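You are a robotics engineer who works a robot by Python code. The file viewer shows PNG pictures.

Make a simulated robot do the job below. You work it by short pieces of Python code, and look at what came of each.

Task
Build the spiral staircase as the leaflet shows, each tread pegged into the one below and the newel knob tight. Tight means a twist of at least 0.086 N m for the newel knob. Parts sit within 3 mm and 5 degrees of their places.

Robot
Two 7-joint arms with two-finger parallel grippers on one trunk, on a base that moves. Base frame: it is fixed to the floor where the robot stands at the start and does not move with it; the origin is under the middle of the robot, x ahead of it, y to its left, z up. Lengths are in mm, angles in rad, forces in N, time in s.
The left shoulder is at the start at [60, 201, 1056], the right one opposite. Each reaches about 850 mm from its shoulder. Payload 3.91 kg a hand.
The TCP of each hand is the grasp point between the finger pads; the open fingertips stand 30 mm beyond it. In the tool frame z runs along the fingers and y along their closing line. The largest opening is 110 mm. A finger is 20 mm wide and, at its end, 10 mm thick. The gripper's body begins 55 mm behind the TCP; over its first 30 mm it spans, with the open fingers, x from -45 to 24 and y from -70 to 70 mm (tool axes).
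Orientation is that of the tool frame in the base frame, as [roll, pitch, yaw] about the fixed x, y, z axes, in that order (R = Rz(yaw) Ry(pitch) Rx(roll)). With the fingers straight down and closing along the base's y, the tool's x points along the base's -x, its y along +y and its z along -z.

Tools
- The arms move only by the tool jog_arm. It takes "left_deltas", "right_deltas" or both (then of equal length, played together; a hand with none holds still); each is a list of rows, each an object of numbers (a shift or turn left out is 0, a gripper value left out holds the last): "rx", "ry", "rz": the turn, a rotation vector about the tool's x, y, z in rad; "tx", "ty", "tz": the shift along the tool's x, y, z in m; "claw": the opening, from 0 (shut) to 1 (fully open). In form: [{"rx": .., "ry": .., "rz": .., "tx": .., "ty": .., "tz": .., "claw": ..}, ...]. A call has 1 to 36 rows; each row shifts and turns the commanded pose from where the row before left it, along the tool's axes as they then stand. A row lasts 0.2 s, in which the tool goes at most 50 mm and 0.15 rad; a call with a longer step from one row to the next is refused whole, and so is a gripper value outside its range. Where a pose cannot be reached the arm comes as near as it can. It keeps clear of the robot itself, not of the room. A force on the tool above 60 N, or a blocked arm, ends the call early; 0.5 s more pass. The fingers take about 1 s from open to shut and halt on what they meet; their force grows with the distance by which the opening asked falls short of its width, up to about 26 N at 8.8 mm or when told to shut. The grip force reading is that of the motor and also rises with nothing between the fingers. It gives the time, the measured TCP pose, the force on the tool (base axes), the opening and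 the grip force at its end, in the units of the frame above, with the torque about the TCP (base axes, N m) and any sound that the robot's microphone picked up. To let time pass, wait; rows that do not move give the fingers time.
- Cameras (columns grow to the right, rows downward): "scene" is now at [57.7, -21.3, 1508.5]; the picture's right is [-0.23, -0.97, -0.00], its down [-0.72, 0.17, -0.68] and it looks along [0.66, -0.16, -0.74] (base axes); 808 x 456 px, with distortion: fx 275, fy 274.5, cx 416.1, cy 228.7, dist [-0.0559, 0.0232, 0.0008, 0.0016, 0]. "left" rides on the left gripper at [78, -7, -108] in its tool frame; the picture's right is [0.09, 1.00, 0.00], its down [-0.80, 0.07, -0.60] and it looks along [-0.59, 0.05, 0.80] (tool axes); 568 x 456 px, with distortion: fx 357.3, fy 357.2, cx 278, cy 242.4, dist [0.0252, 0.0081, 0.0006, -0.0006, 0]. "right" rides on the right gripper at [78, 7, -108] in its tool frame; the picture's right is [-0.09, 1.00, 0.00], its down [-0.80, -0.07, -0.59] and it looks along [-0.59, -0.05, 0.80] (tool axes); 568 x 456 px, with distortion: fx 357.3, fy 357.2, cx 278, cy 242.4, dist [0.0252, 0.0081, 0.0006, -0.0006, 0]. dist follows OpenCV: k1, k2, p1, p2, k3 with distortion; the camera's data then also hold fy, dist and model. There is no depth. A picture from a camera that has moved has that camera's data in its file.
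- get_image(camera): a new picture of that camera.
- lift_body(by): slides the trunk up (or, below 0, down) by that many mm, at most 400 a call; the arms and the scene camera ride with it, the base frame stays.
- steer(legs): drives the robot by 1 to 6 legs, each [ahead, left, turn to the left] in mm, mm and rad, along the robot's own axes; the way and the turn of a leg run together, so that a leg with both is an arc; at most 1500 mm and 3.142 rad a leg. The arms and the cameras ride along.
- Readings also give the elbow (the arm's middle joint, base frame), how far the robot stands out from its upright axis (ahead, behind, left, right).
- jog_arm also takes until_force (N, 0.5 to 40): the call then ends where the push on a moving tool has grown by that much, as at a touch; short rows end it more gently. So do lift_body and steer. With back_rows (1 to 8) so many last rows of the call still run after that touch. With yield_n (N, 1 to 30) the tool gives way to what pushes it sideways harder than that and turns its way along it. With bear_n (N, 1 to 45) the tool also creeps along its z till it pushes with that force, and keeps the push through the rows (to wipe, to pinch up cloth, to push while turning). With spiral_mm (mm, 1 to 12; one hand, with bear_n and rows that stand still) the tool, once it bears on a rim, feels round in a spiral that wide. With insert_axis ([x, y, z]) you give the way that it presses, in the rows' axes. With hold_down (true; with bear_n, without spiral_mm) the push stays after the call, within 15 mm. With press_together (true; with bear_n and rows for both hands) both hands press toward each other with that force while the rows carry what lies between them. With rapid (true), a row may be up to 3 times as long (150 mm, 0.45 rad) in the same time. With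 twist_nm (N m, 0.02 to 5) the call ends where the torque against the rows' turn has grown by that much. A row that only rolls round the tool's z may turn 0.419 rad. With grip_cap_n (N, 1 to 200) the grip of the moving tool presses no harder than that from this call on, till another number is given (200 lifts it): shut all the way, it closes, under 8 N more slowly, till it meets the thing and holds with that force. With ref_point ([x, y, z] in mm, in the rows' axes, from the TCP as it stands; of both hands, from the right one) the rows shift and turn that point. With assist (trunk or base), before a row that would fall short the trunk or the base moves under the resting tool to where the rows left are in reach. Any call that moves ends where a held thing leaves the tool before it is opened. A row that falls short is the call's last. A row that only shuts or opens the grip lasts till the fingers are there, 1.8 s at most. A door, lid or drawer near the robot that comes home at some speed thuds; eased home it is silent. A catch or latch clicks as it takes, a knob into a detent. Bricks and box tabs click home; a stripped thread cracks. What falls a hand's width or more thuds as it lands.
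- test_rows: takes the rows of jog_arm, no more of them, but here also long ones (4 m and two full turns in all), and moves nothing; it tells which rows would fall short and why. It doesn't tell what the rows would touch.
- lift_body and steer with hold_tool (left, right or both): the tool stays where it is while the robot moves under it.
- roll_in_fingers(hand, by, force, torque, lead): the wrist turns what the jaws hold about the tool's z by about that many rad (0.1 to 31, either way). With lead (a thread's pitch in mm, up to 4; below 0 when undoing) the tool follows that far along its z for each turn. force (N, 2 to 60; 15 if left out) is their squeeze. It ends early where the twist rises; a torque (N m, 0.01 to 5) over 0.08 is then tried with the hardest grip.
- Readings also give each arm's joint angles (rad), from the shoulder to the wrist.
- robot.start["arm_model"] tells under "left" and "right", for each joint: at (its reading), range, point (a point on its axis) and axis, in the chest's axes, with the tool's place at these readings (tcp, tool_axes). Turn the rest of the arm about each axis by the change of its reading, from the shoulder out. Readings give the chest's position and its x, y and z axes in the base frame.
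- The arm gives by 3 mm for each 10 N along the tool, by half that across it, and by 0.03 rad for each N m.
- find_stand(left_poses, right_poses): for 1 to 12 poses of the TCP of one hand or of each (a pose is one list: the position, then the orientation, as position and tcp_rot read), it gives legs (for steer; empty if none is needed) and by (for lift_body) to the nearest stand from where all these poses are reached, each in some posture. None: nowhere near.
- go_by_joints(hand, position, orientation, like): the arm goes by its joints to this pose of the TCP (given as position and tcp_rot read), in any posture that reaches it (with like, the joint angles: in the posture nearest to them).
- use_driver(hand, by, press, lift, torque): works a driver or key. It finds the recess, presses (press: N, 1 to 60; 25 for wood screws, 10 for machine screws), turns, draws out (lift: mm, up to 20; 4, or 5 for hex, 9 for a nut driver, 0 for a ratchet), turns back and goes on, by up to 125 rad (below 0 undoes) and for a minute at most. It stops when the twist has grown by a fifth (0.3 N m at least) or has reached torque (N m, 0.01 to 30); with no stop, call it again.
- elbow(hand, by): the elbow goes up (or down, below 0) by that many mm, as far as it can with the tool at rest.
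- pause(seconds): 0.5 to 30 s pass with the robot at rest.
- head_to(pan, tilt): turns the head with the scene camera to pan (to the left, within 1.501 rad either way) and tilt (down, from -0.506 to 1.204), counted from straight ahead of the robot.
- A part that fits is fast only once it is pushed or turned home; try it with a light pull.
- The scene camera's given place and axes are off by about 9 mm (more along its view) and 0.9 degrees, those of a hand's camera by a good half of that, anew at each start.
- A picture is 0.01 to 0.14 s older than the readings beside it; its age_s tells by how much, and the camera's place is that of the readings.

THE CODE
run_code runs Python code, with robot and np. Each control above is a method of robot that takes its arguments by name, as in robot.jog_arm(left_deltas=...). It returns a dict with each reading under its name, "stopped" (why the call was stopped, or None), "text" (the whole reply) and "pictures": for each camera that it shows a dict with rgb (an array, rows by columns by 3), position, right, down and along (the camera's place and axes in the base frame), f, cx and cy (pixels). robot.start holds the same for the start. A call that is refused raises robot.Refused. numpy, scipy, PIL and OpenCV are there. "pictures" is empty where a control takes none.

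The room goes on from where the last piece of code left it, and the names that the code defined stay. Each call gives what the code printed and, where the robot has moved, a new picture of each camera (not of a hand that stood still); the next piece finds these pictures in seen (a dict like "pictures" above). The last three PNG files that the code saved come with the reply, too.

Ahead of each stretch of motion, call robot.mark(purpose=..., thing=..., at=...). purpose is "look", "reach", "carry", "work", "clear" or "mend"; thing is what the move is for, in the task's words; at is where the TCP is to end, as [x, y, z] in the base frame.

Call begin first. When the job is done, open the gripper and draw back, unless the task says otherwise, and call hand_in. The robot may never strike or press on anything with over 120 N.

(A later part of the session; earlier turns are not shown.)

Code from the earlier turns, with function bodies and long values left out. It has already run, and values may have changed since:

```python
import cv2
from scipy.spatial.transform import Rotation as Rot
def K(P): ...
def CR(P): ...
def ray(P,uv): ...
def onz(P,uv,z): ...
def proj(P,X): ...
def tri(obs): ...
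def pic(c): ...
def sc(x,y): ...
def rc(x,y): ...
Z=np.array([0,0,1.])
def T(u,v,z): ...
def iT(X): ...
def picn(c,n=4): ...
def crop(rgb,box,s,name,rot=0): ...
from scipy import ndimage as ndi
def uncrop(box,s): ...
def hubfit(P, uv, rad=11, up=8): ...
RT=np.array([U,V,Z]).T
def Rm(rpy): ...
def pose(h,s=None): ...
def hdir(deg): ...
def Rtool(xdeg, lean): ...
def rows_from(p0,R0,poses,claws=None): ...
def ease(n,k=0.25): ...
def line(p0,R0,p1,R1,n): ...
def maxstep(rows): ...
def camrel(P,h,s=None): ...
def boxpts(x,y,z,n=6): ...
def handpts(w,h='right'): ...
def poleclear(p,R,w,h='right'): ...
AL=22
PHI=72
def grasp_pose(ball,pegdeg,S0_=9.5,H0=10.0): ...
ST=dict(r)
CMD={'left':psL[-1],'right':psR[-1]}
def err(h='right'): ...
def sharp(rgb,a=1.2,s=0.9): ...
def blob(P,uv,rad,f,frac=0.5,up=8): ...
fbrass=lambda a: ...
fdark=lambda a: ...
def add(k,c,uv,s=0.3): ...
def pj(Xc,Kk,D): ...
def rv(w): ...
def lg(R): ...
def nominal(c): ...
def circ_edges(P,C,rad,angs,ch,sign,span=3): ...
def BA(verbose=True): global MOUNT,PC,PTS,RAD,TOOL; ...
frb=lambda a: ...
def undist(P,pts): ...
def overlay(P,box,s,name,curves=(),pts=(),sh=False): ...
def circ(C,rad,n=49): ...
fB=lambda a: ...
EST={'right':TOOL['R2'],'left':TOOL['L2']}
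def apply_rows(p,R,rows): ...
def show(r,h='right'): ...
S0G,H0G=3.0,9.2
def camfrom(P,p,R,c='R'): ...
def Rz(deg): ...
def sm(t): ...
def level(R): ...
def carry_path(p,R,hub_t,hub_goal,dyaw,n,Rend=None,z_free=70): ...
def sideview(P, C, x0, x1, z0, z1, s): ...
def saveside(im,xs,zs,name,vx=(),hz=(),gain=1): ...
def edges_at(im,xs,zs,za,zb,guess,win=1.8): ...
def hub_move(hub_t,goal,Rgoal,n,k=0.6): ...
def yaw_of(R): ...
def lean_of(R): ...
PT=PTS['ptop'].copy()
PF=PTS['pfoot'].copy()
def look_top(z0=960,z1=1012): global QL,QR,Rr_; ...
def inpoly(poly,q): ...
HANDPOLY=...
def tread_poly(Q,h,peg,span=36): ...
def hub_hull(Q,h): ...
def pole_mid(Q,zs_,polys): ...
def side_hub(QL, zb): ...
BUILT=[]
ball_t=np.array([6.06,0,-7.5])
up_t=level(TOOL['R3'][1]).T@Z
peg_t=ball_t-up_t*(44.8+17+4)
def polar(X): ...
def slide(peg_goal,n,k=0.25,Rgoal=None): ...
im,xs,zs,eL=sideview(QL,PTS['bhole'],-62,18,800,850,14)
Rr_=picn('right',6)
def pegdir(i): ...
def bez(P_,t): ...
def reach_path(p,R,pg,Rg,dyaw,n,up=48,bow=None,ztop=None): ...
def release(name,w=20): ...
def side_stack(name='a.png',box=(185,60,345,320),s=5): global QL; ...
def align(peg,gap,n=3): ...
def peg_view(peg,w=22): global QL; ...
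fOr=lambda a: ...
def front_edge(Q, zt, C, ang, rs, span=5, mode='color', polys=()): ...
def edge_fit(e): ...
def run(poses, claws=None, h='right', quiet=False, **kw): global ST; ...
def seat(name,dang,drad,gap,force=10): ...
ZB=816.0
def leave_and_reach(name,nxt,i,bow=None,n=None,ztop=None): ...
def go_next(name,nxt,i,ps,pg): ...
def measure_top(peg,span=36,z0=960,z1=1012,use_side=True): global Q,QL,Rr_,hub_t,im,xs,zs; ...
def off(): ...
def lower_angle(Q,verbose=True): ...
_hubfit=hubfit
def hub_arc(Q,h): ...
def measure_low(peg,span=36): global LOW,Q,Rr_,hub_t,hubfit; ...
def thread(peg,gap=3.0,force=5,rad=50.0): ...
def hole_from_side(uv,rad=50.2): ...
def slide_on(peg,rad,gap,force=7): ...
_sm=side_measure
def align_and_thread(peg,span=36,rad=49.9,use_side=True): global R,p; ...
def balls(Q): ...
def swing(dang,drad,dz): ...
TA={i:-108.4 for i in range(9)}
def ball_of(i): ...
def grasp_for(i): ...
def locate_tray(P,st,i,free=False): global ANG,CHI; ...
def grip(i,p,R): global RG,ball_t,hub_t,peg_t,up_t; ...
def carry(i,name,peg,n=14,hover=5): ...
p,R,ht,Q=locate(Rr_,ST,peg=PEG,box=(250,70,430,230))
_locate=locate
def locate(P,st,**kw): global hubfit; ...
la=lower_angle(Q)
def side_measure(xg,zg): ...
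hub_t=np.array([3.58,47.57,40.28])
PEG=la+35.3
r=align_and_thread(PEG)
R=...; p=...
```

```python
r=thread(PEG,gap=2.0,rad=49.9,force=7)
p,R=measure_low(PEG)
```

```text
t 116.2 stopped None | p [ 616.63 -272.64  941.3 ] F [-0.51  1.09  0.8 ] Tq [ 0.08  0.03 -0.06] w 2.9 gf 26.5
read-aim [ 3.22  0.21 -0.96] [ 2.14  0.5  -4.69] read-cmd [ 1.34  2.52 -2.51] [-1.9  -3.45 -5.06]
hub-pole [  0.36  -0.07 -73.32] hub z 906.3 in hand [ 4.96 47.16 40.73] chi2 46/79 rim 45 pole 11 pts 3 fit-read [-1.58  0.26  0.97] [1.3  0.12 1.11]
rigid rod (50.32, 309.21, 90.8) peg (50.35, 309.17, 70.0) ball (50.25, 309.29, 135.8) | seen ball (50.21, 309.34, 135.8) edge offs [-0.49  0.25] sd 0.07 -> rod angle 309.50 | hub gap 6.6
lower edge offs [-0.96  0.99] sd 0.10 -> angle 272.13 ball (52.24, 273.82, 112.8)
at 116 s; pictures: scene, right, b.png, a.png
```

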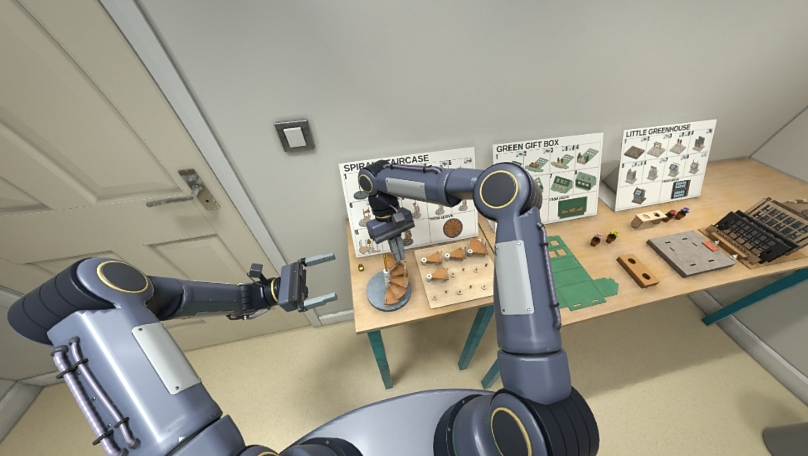

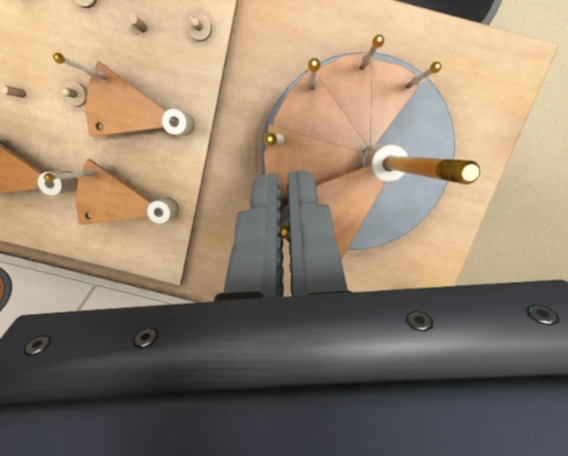

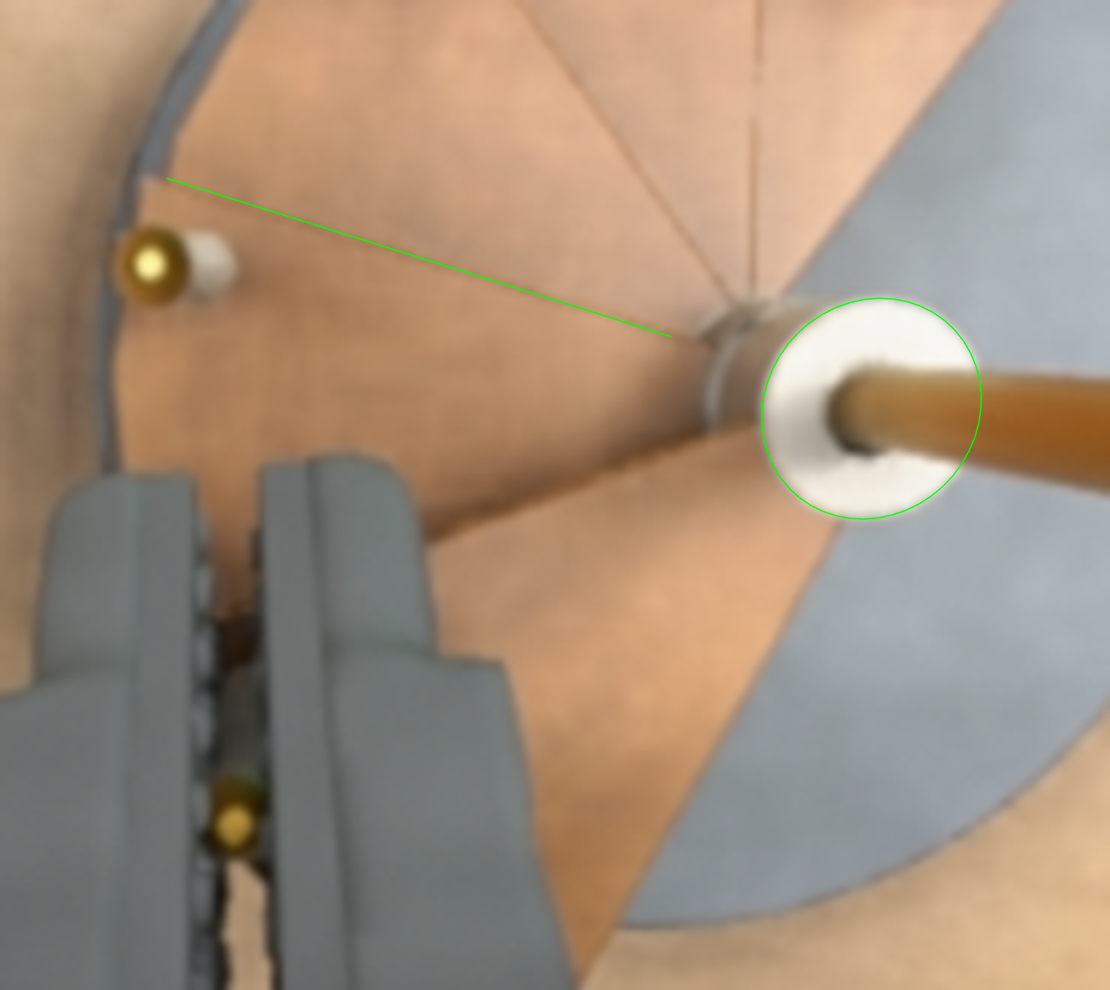

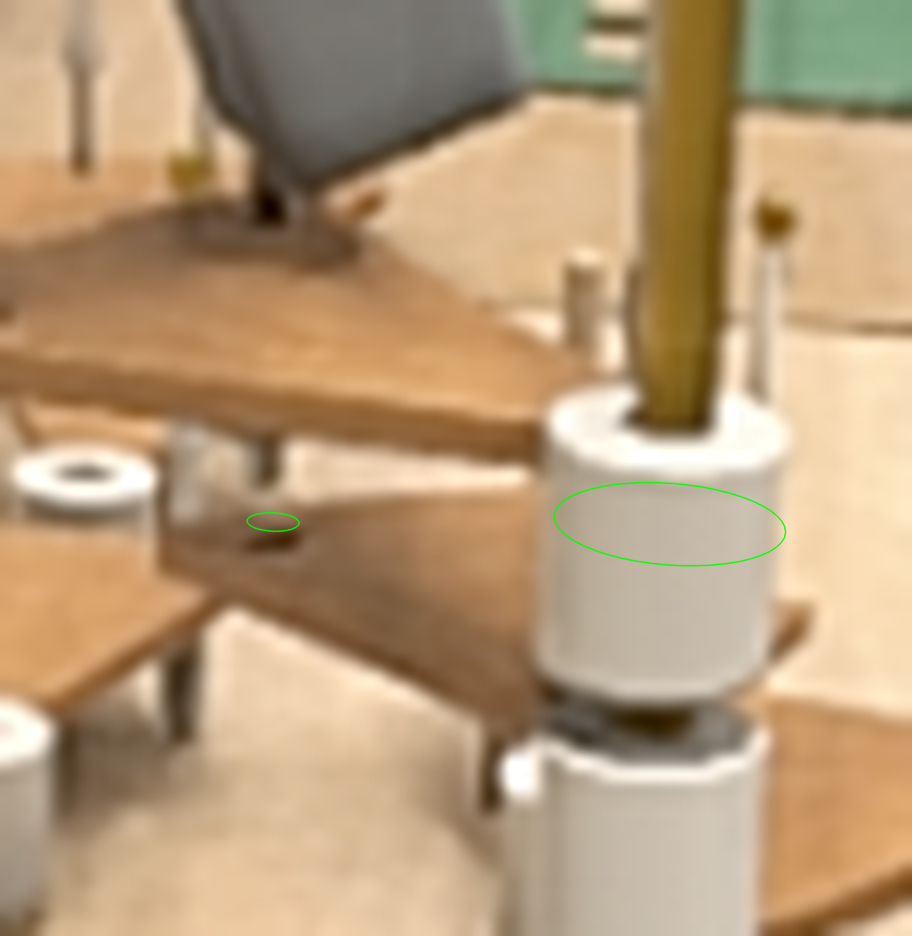

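```python
r=seat('fifth tread',-0.85,-0.1,LOW['gap'])
p,R=measure_low(PEG)
```

```text
t 119.4 stopped stopped in row 13 (right hand): the force on the tool changed by as much as was asked; the commanded pose now lies on the row's line, as far along as the tool got | p [ 613.96 -273.21  936.8 ] F [-0.53  0.68  2.4 ] Tq [ 0.13  0.09 -0.03] w 2.9 gf 26.0
["stopped in row 13 (right hand): the force on the tool changed by as much as was asked; the commanded pose now lies on the row's line, as far along as the tool got"]
sank by 5.5
hub-pole [  0.53   0.18 -78.75] hub z 900.9 in hand [ 4.48 47.42 40.43] chi2 30/85 rim 52 pole 10 pts 3 fit-read [ 0.77  0.21 -0.47] [1.06 1.2  0.85]
rigid rod (50.29, 308.39, 84.9) peg (50.15, 308.29, 64.1) ball (50.58, 308.61, 129.9) | seen ball (50.57, 308.67, 129.9) edge offs [ 0.06 -0.01] sd 0.04 -> rod angle 308.38 | hub gap 1.2
lower edge offs [0.08 1.75] sd 0.11 -> angle 273.00 ball (50.71, 272.46, 112.8)
at 119 s; pictures: scene, right, b.png, a.png
```

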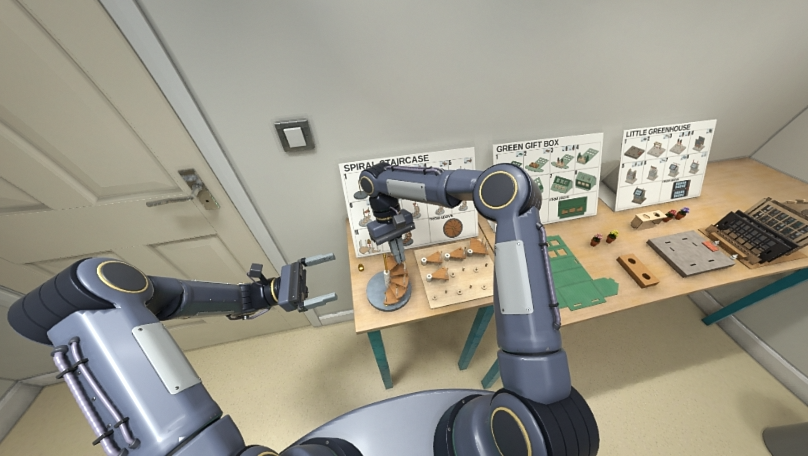

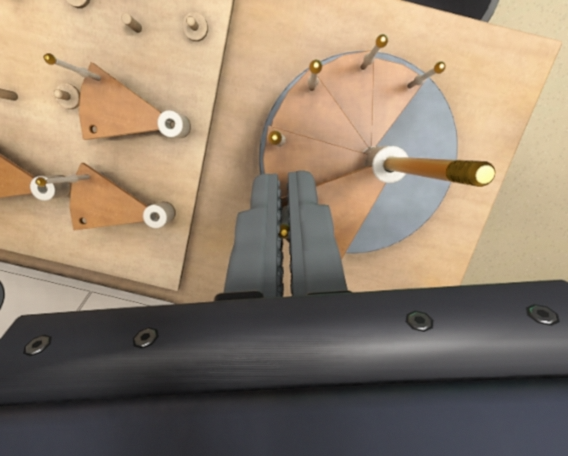

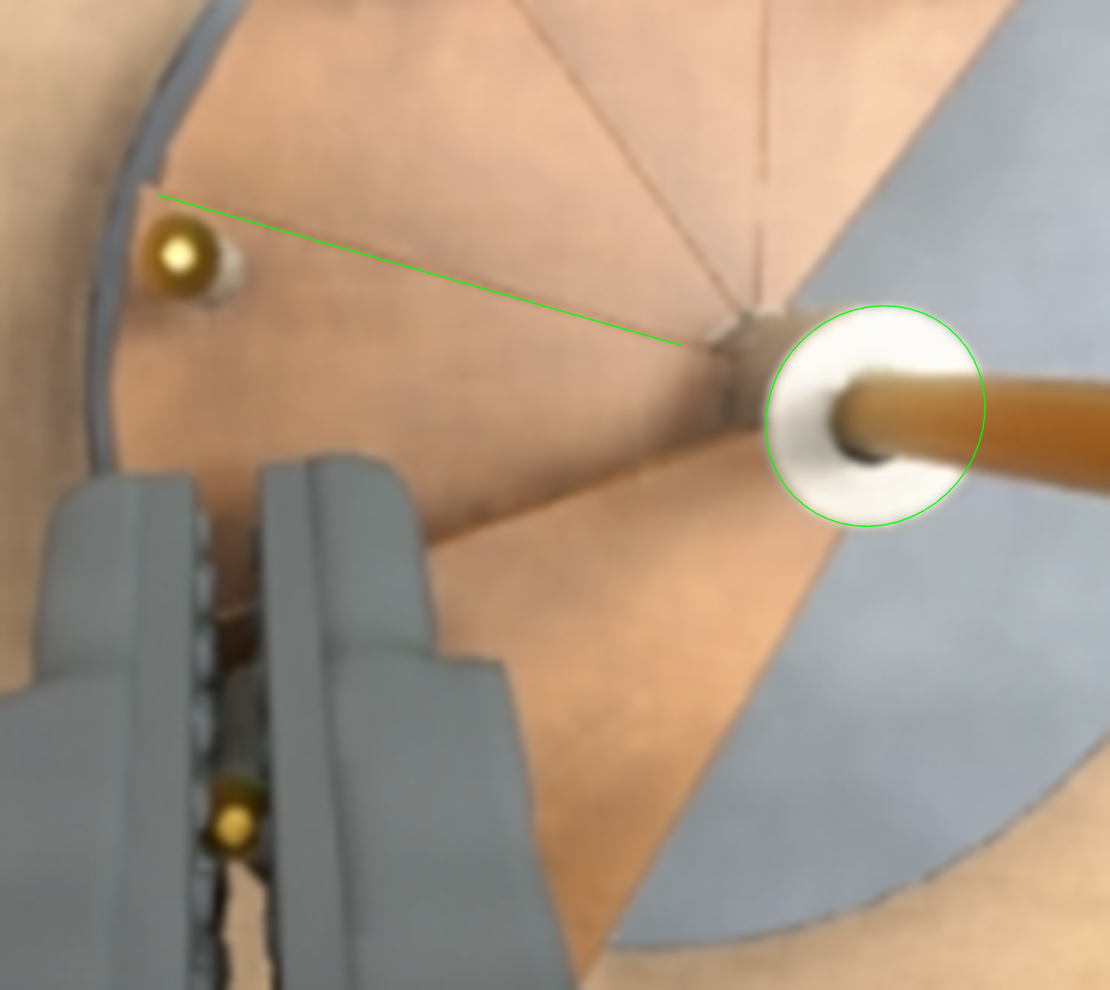

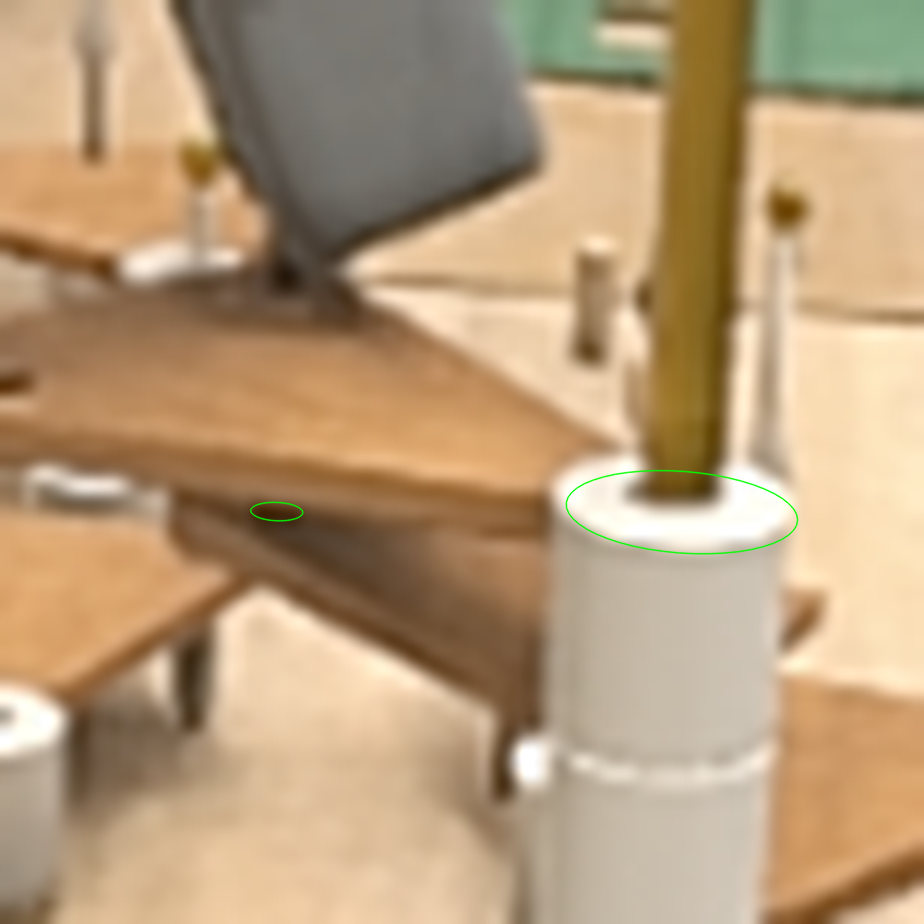

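```python
BUILT.append((np.r_[PF[:2],900.4],308.4))
def reach_path(p,R,pg,Rg,dyaw,n,up=48,bow=None,ztop=None):
    ps=[(p+Z*5,R),(p+Z*20,R),(p+Z*up,R)]
    a=p+Z*up;b=pg+Z*72;zt=max(a[2],b[2])+45 if ztop is None else ztop
    c1=np.r_[a[:2],zt];c2=np.r_[b[:2],zt];c3=np.r_[b[:2],(zt+b[2])/2]
    ctl=[a,c1,c2,c3,b] if bow is None else [a,c1,(c1+c2)/2+bow,c2,c3,b]
    corr=lg(Rz(-dyaw)@Rg@R.T)/1000;ss=ease(n,0.15)
    for i in range(1,n+1):
        s=ss[i-1];ps.append((bez(ctl,i/n),Rz(dyaw*s)@Rot.from_rotvec(corr*s).as_matrix()@R))
    ps+=[(pg+Z*d,Rg) for d in(56,38,20,6,0)]
    return ps
def rodpts():
    X=[]
    for hh,a in BUILT: X+=[PF*[1,1,0]+hdir(a+1)*51+Z*(hh[2]+d) for d in(5,15,25,35,46)]
    return np.array(X)
def handdist(p,R,w,X):
    # distance from points X to the hand's boxes
    x=(X-p)@R;out=[]
    for bx in[((-45,24),(-70,70),(-115,-55)),((-10,10),(w/2,w/2+16),(-55,30)),((-10,10),(-w/2-16,-w/2),(-55,30)),((62,100),(-8,22),(-135,-100))]:
        lo=np.array([b[0] for b in bx]);hi=np.array([b[1] for b in bx]);out.append(np.linalg.norm(np.maximum(0,np.maximum(lo-x,x-hi)),axis=1).min())
    return min(out)
def leave_and_reach(name,nxt,i,bow=None,n=None,ztop=None,pose_=None):
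    p,R=EST['right'];R=CMD['right'][1];EST['right']=(p,R)
    pg,Rg=pose_ or grasp_for(i);dy=143.6-(BUILT[-1][1]+180+PHI-360);dy=dy+((yaw_of(Rg)-yaw_of(R))-dy+180)%360-180
    n=n or max(10,int(np.ceil(abs(np.radians(dy))/0.122)),int(np.linalg.norm((pg-p)[:2])/23))
    ps=reach_path(p,R,pg,Rg,dy,n,bow=bow,ztop=ztop)
    cl=[round(poleclear(q,Q,20)) for q,Q in ps];ms=maxstep(rows_from(p,R,ps));print(dy,'pole',cl,ms,'rods',[round(handdist(q,Q,20,rodpts())) for q,Q in ps[:12]])
    return ps,pg
ps,pg=leave_and_reach('fifth tread','sixth tread',7)
pc,Rc=EST['right']
for k,th in((6,344.5),(7,381),(8,417)):
    x0=143.6;x1=th+180+PHI-360
    b=PF+hdir(th)*50;b[2]=ZB+17*k+44.8;pl,Rl=grasp_pose(b,th,S0G,H0G);upz=pl.copy();upz[2]=1056
    pp=[(pc+Z*90,Rc),(pg+Z*90,ps[-1][1]),(pg,ps[-1][1]),(pg+Z*150,ps[-1][1])]
    for s in (.25,.5,.75,1): pp.append((pg+Z*150+(upz-pg-Z*150)*s,Rtool(x0+(x1-x0)*s,AL)))
    pp.append((pl,Rl))
    print(k,robot.test_rows(right_deltas=rows_from(pc,Rc,pp))['text'])
```

```text
-55.02190079963785 pole [23, 23, 23, 33, 58, 91, 126, 158, 180, 197, 209, 216, 218, 214, 209, 205, 204, 203] (np.float64(37.20490892307326), np.float64(0.10711678660725875)) rods [10, 10, 12, 22, 34, 59, 91, 121, 142, 158, 167, 171]
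6 every row is in reach
7 every row is in reach
8 every row is in reach
at 119 s; pictures: scene
```

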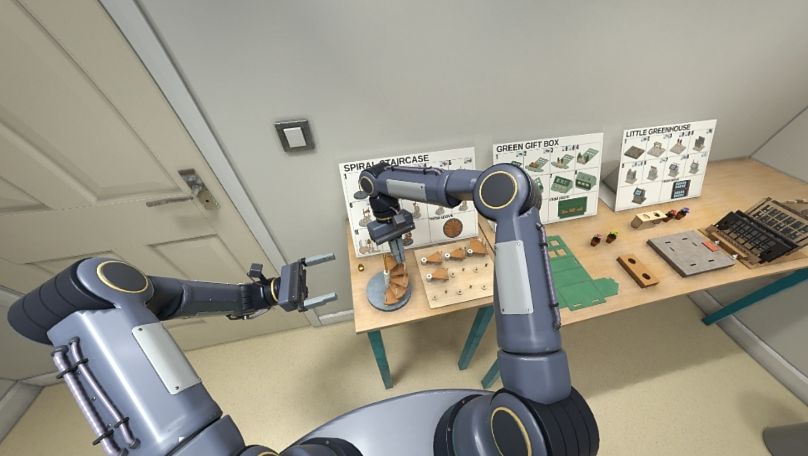

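```python
_rp=reach_path
def reach_path(p,R,pg,Rg,dyaw,n,up=58,bow=None,ztop=None):
    ps=_rp(p,R,pg,Rg,dyaw,n,up,bow,ztop);ps[0]=(p+Z*7,R);ps[1]=(p+Z*28,R);return ps
def leafclear(p,R,w=20):
    X=(handpts(w)@R.T+p)@RT;X=X[X[:,2]<1075];return float(np.min(725+(X[:,2]-800)*.53-X[:,0])) if len(X) else 999
ps,pg=leave_and_reach('fifth tread','sixth tread',7)
print([round(leafclear(q,Q_)) for q,Q_ in ps])
assert min(leafclear(q,Q_) for q,Q_ in ps)>25
p,R=go_next('fifth tread','sixth tread',7,ps,pg)
```

```text
-55.02190079963785 pole [23, 23, 23, 33, 60, 93, 127, 160, 183, 199, 210, 216, 218, 214, 209, 205, 204, 203] (np.float64(37.215134042901695), np.float64(0.10711678660725875)) rods [10, 10, 19, 32, 43, 65, 95, 124, 145, 159, 167, 171]
[123, 134, 150, 159, 168, 173, 170, 156, 142, 127, 113, 99, 87, 78, 69, 59, 52, 49]
t 124.8 stopped None | p [ 636.48 -482.67  863.1 ] F [-0.08 -0.29  0.4 ] Tq [-0.01 -0.01  0.01] w 20.1 gf 0.0
read-aim [0.55 0.04 0.7 ] [-3.84 -4.59  1.86] read-cmd [1.32 0.25 0.23] [-3.84 -4.59  1.86]
ball px [283.26 227.69] 11.9 at 49.9 mm -108.4 deg ball in tool [ 7.09  0.01 -6.63] chi2 2 2 tool-aim [ 0.91 -0.67  0.42] [-3.7  -4.16  2.16]
at 125 s; pictures: scene, right, a.png, b.png
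```

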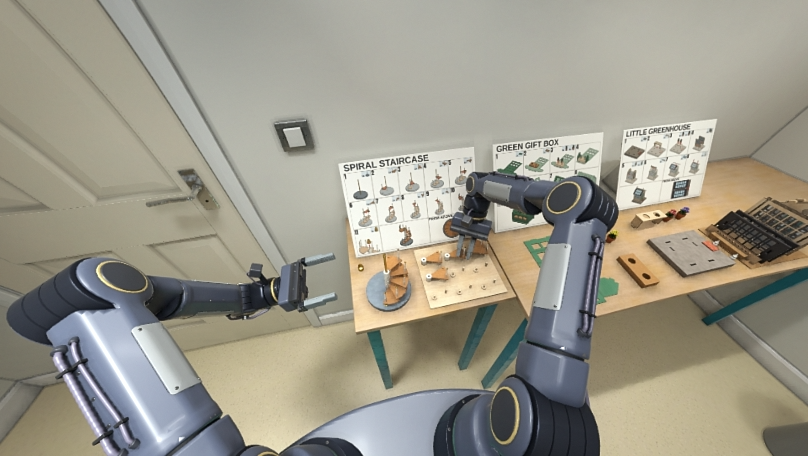

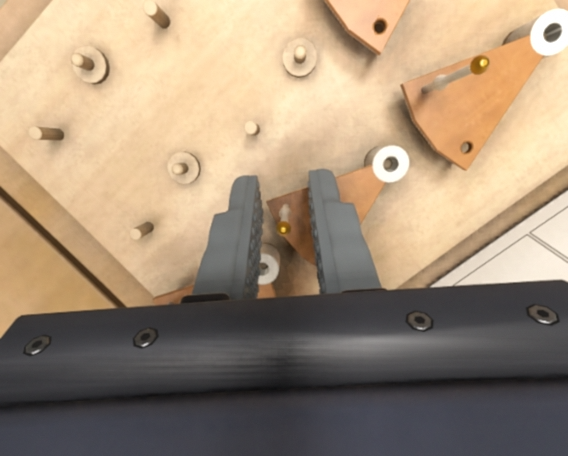

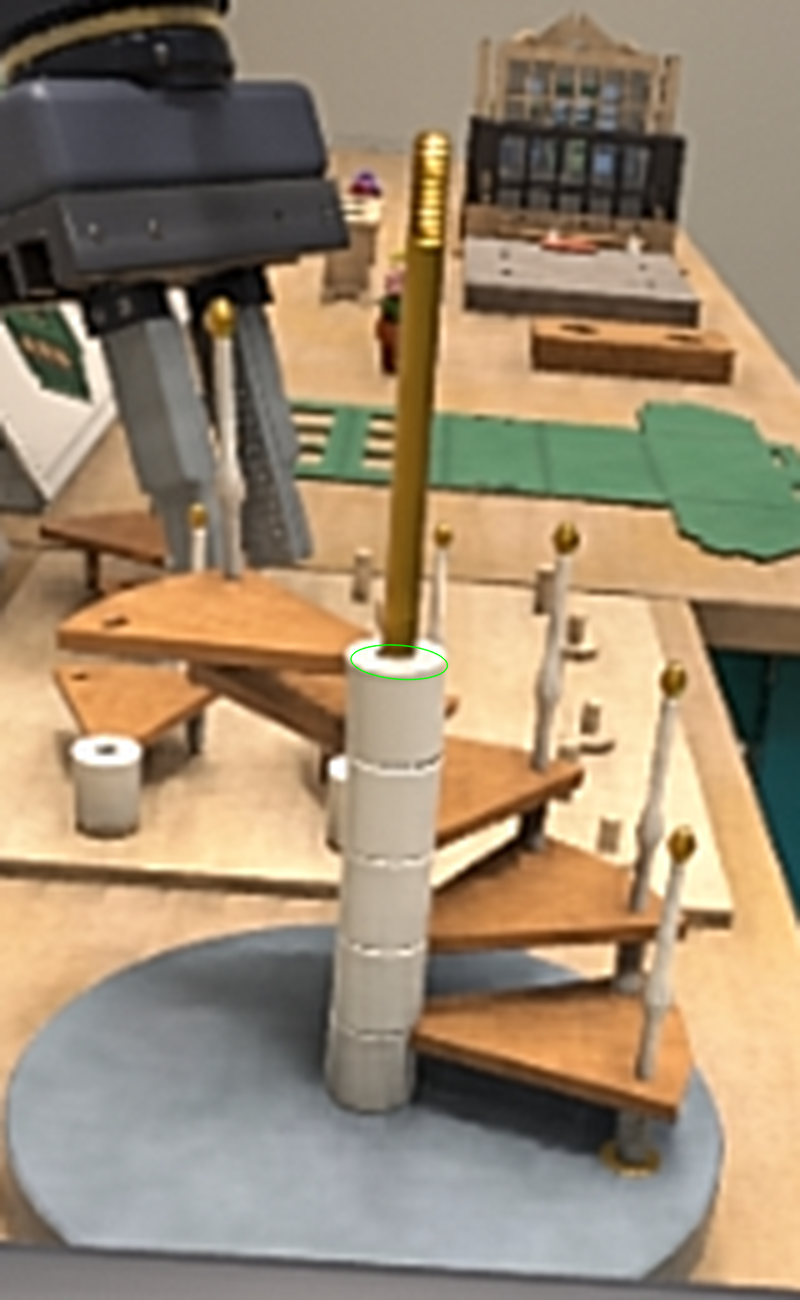

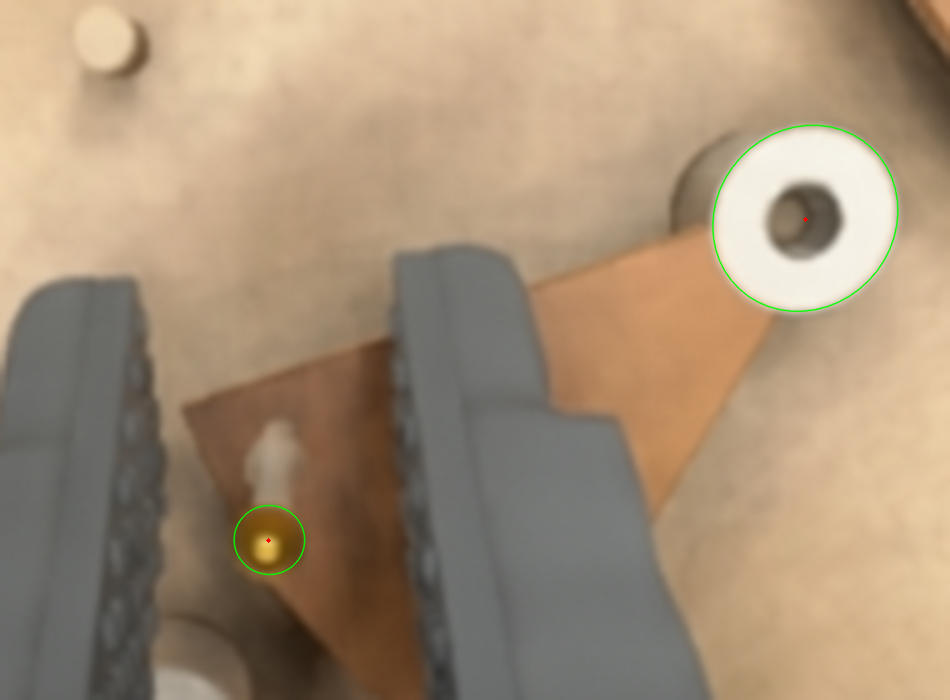

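```python
def grip(i,p,R):
    global hub_t,ball_t,up_t,peg_t,RG
    assert CHI<40
    EST['right']=(p,R);pg,Rg=grasp_for(i);d=R.T@(pg-p)
    if abs(d[1])<.45 and np.linalg.norm(d)<1.6: r=run([(p,R)],[0.0],quiet=True)
    else: q=p+.75*(pg-p);r=run([(q,R),(q,R)],[12/110,0.0],quiet=True)
    show(r)
    P=picn('right',6);p,R=locate_tray(P,ST,i);EST['right']=(p,R)
    RG=level(R);up_t=RG.T@Z;hub_t=R.T@(PTS['hub%d'%i]-p)
    b=PTS['hub%d'%i]+hdir(TA[i])*50.1;b[2]=871.6;ball_t=R.T@(b-p);ball_t[1]=0;peg_t=ball_t-up_t*(44.8+17+4)
    print('lean',lean_of(R),'tilt y',R[2,1]*1000,'ball_t',ball_t,'hub_t',hub_t)
    assert 2<r['right_grip_width']<4
    return r
BUILT[-1]=(np.r_[PF[:2],900.7],308.4)
r=grip(7,p,R)
PEG=344.8
r=carry(7,'sixth tread',PEG,n=14,hover=4.5)
p,R=measure_top(PEG);la=lower_angle(Q);print(off(),balls(Q))
```

```text
t 125.5 stopped None | p [ 637.15 -483.59  861.2 ] F [ 0.09 -0.76  0.  ] Tq [-0.02 -0.03  0.  ] w 2.8 gf 26.1
ball px [283.22 228.7 ] 11.4 at 49.9 mm -108.6 deg ball in tool [ 7.63  0.09 -8.23] chi2 5 2 tool-aim [-0.15 -0.02 -1.69] [ 1.89  0.77 -7.58]
lean 21.782100280803842 tilt y 0.5507629278345492 ball_t [ 7.5   0.   -8.28] hub_t [ 5.48 47.43 39.19]
(np.float64(22.99770001814443), np.float64(0.13932887560674684)) 25 93.20000000000002
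every row is in reach
t 131.6 stopped None | p [ 630.64 -244.13 1035.6 ] F [ 0.2   0.67 -0.6 ] Tq [ 0.02  0.02 -0.02] w 2.8 gf 26.4
read-aim [-0.14  0.09  0.13] [-7.02  1.77 -0.36] read-cmd [ 1.4  -0.39 -1.62] [-3.54  0.12 -5.78]
[-0.257, 0.984, 0.494, 1.002, -0.794, 1.848, -0.25]
hub-pole [-0.7  -0.23 21.53] hub z 1001.1 in hand [ 5.11 47.56 38.98] chi2 15/61 rim 32 pole 8 pts 2 fit-read [-0.55 -0.52 -0.29] [2.33 1.7  1.57]
side: flanks 0.4 0.85 middle 0.65 top 1001.0
hub-pole [-0.61 -0.25 21.44] hub z 1001.0 in hand [ 5.08 47.57 39.03] chi2 15/63 rim 32 pole 8 pts 2 fit-read [-0.45 -0.56 -0.34] [2.48 2.05 1.51]
peg (49.32, 343.8, 164.7) tilt [-4.55  3.81  0.  ]
lower edge offs [-0.07  0.35] sd 0.06 -> angle 308.81 ball (52.43, 310.08, 130.3)
0.6600892314690538 [(49.33, 163.64), (50.61, 201.2), (51.58, 236.93), (52.0, 272.16), (52.43, 310.08)]
at 132 s; pictures: scene, right, a.png, b.png
```

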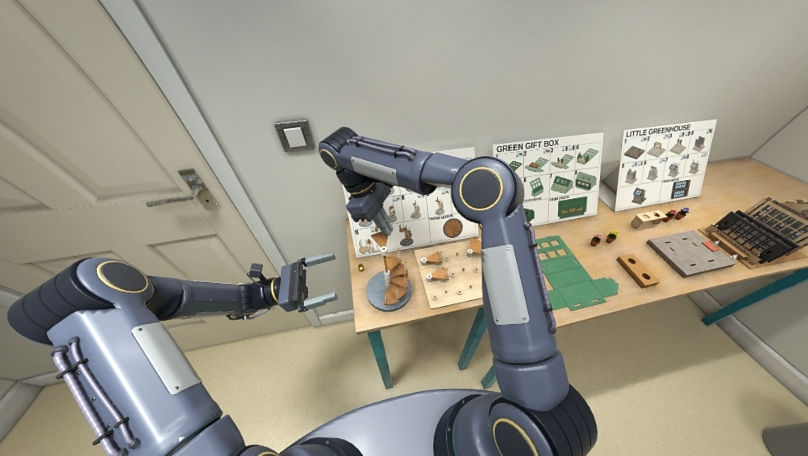

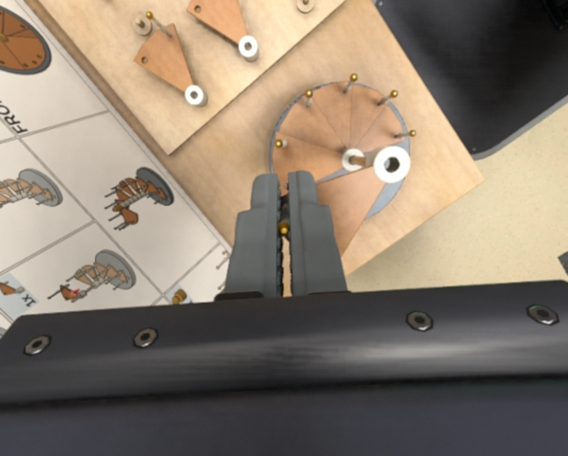

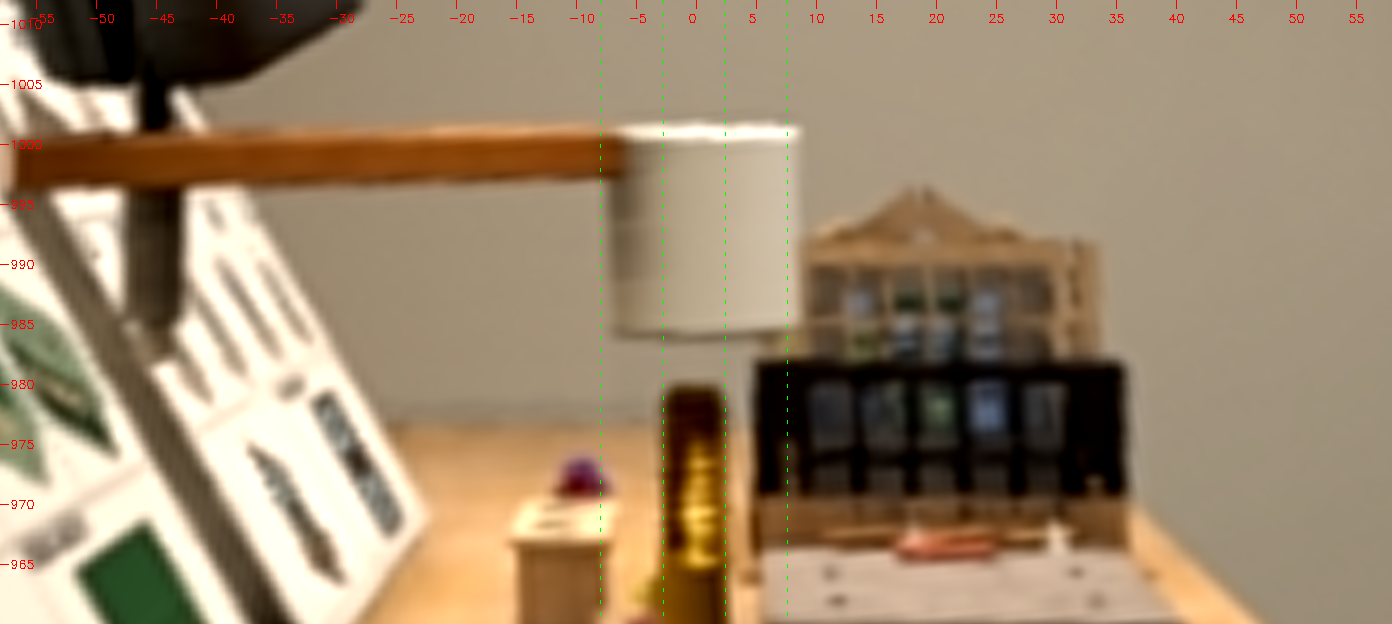

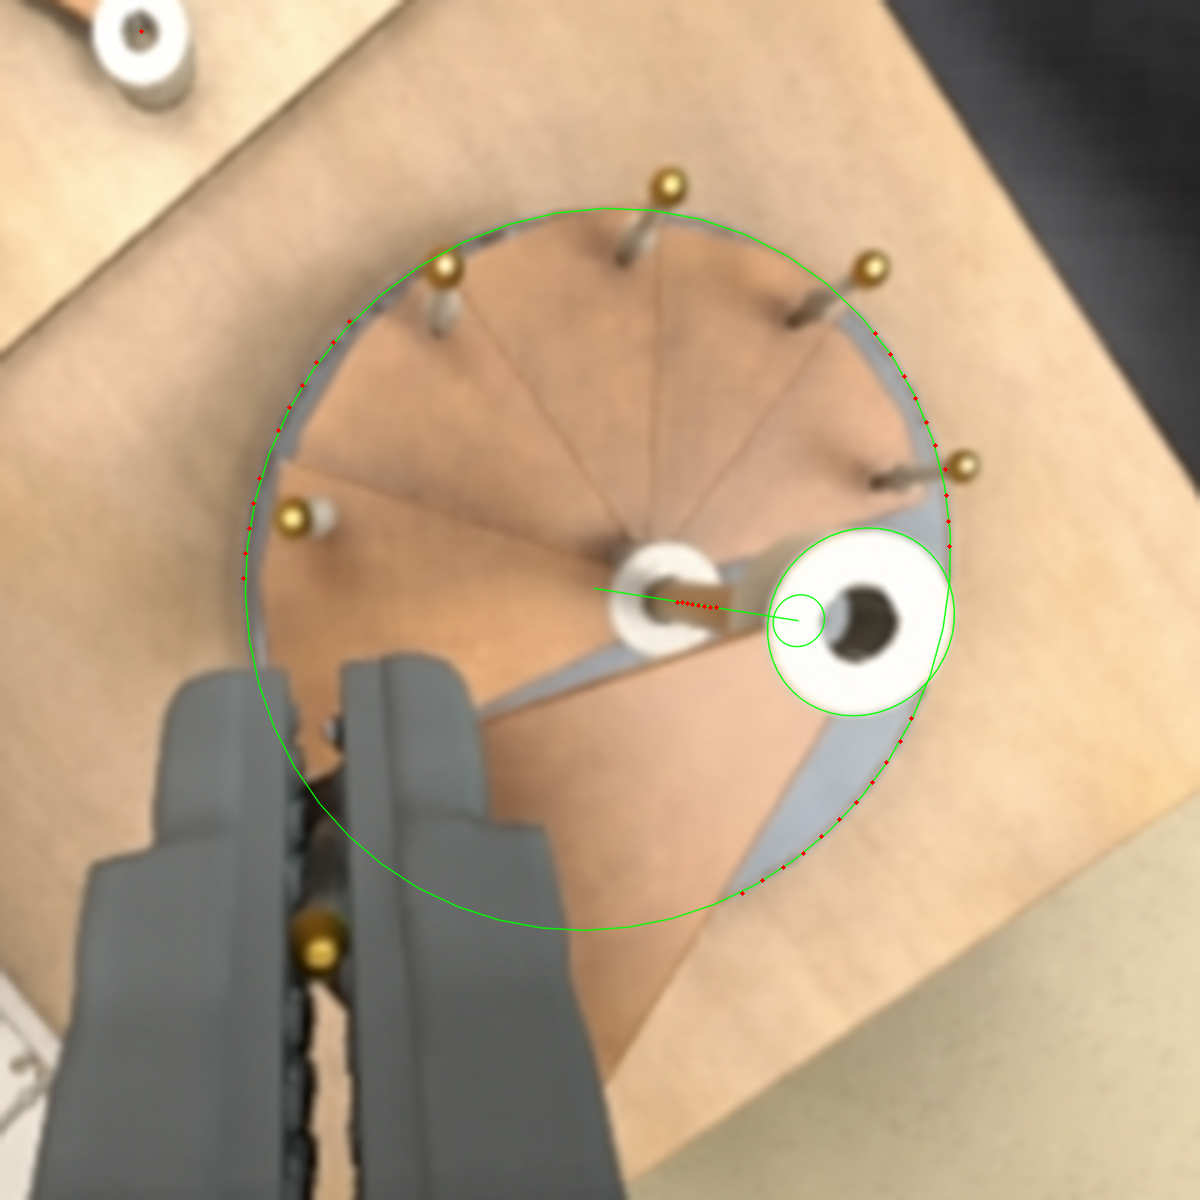

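```python
print('hole seen',polar(onz(Q,uncrop((220,40),5)(340,732),BUILT[-1][0][2]-2.5)))
PEG=344.3
r=thread(PEG,gap=2.0,rad=49.9,force=7)
p,R=measure_low(PEG)
```

```text
hole seen (50.03, 343.84, 83.0)
t 136.1 stopped None | p [ 630.06 -244.69  958.1 ] F [ 0.5  -0.77 -0.1 ] Tq [-0.02 -0.04  0.  ] w 2.8 gf 26.1
read-aim [-0.8  -0.26  0.1 ] [-2.48 -2.05 -2.14] read-cmd [ 0.15 -1.21 -1.86] [-3.54  0.12 -6.4 ]
hub-pole [ -0.58   0.09 -55.09] hub z 924.5 in hand [ 5.62 47.48 39.31] chi2 20/48 rim 23 pole 6 pts 1 fit-read [0.38 0.88 0.75] [2.42 0.88 1.51]
rigid rod (49.41, 345.01, 109.1) peg (49.39, 344.88, 88.3) ball (49.48, 345.28, 154.1) | seen ball (49.38, 345.09, 154.1) edge offs [-0.79 -0.21] sd 0.05 -> rod angle 344.77 | hub gap 7.3
lower edge offs [-1.06 -1.89] sd 0.09 -> angle 306.23 ball (47.22, 312.05, 130.3)
at 136 s; pictures: scene, right, b.png, a.png
```

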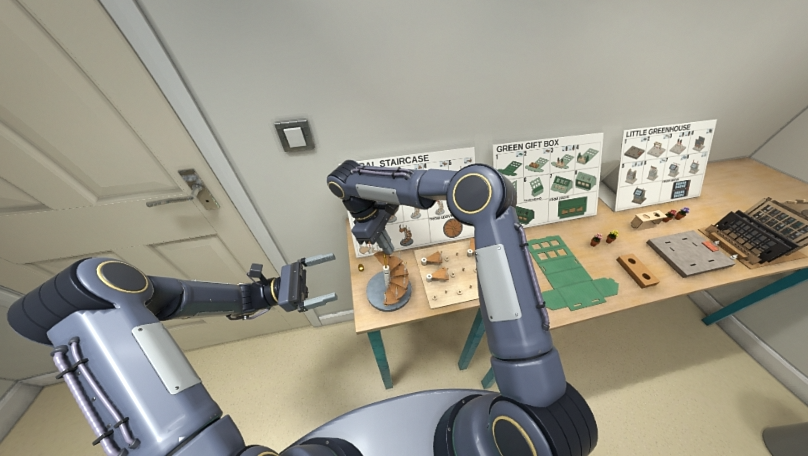

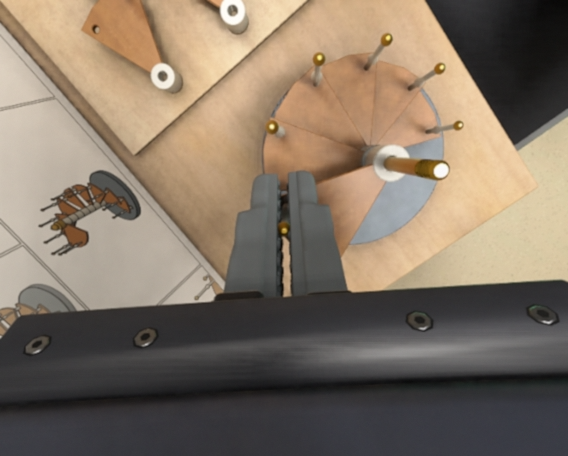

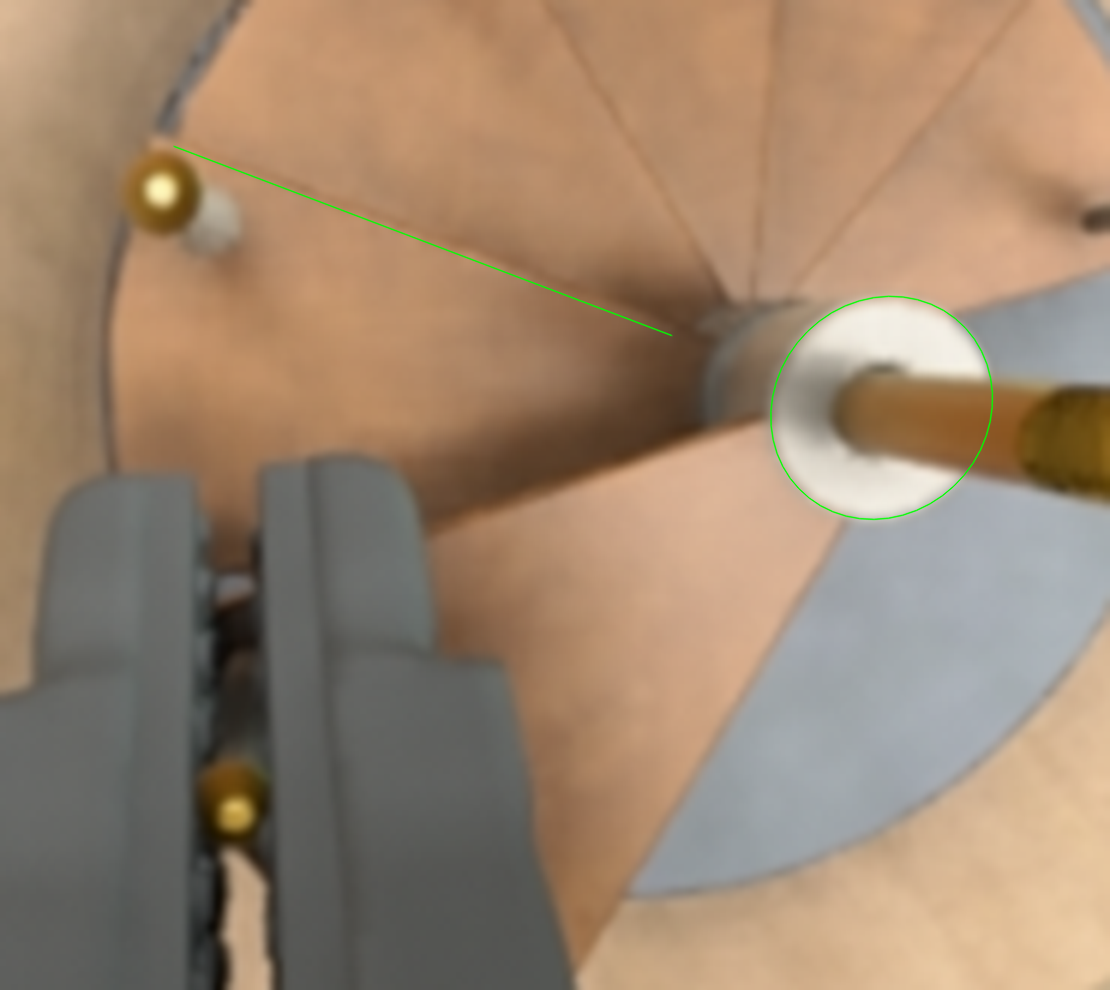

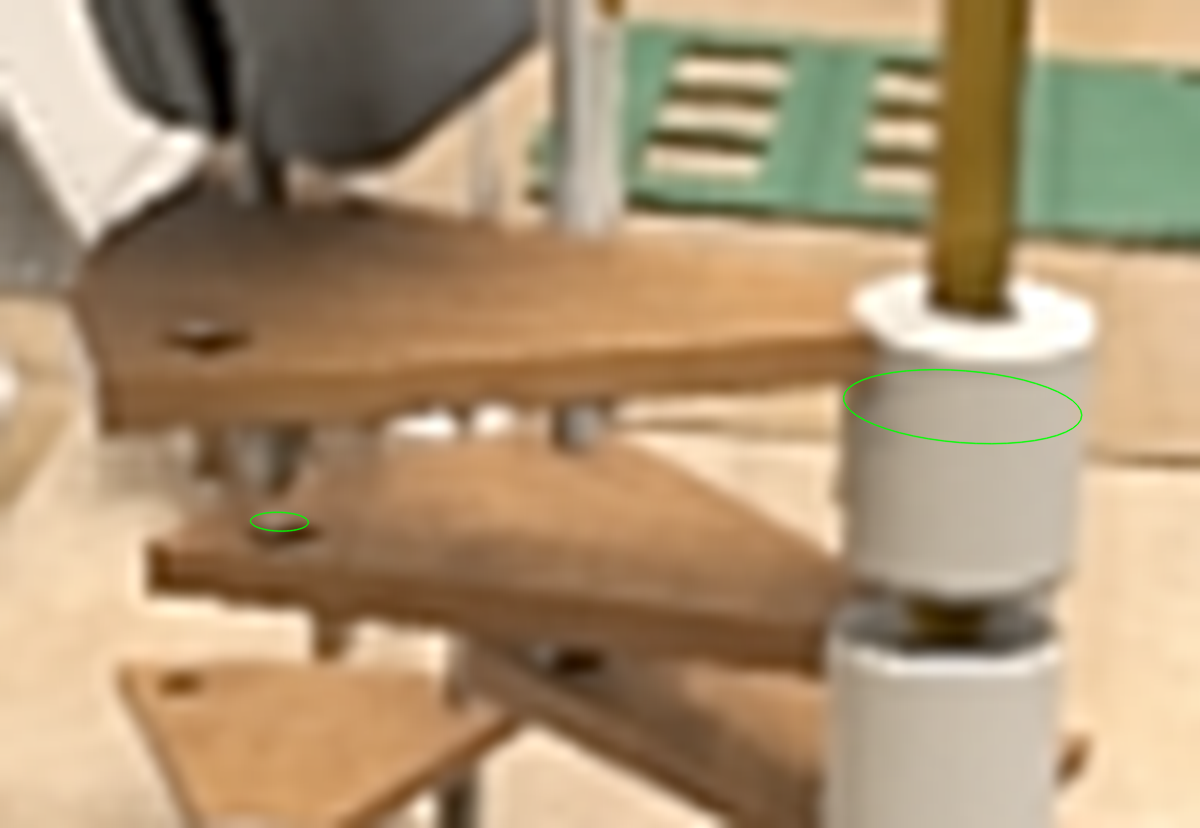

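```python
b6=uncrop((245,95),6)
def balls(Q,show_=False):
    out=[];uvs=[];rgb=np.asarray(Q['rgb'],np.float32);sc_=cv2.GaussianBlur(fbrass(rgb),(0,0),2.0)
    for hh,a in BUILT:
        b=PF+hdir(a)*51.3;b[2]=hh[2]+44.8;q=proj(Q,b)[0];x,y=int(q[0]),int(q[1]);w=16
        try:
            sub=sc_[y-w:y+w+1,x-w:x+w+1];j,i=np.unravel_index(np.argmax(sub),sub.shape)
            ub,d=blob(Q,(x-w+i,y-w+j),int(7+700/np.linalg.norm(b-Q['position'])),fbrass,.55);out.append(polar(onz(Q,ub,b[2]))[:2]);uvs.append(ub)
        except Exception: out.append(None)
    if show_: overlay(Q,(240,10,490,250),5,'b.png',[],uvs)
    return out
print(balls(Q,True),polar(onz(Q,b6(162,192),900.7+44.8)))
for hh,a in BUILT:
    e=front_edge(Q,hh[2]-.5,PF,a-6.3,np.arange(22,50,2.),span=8,mode='grad',polys=[HANDPOLY]);c,sd=edge_fit(e);print(a,np.polyval(c,[0,50])-[-1.5,-.05],round(sd,2))
Lx=picn('left',16);QL=dict(PC['L2'],rgb=Lx['rgb'])
overlay(QL,(180,100,345,320),6,'a.png',[circ(PTS['bhole'],5.2),circ(PF+Z*.5,65.2)],sh=True)
```

```text
[(49.68, 163.22), (51.05, 199.52), (51.63, 234.68), (52.25, 269.99), (52.34, 305.77)] (52.44, 305.75, 130.3)
161.95 [-1.94  0.93] 0.38
197.95 [-2.51  1.07] 0.3
236.0 [-0.81 -1.27] 0.08
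271.0 [-0.88 -0.61] 0.04
308.4 [-1.16 -1.86] 0.07
at 136 s; pictures: b.png, a.png
```

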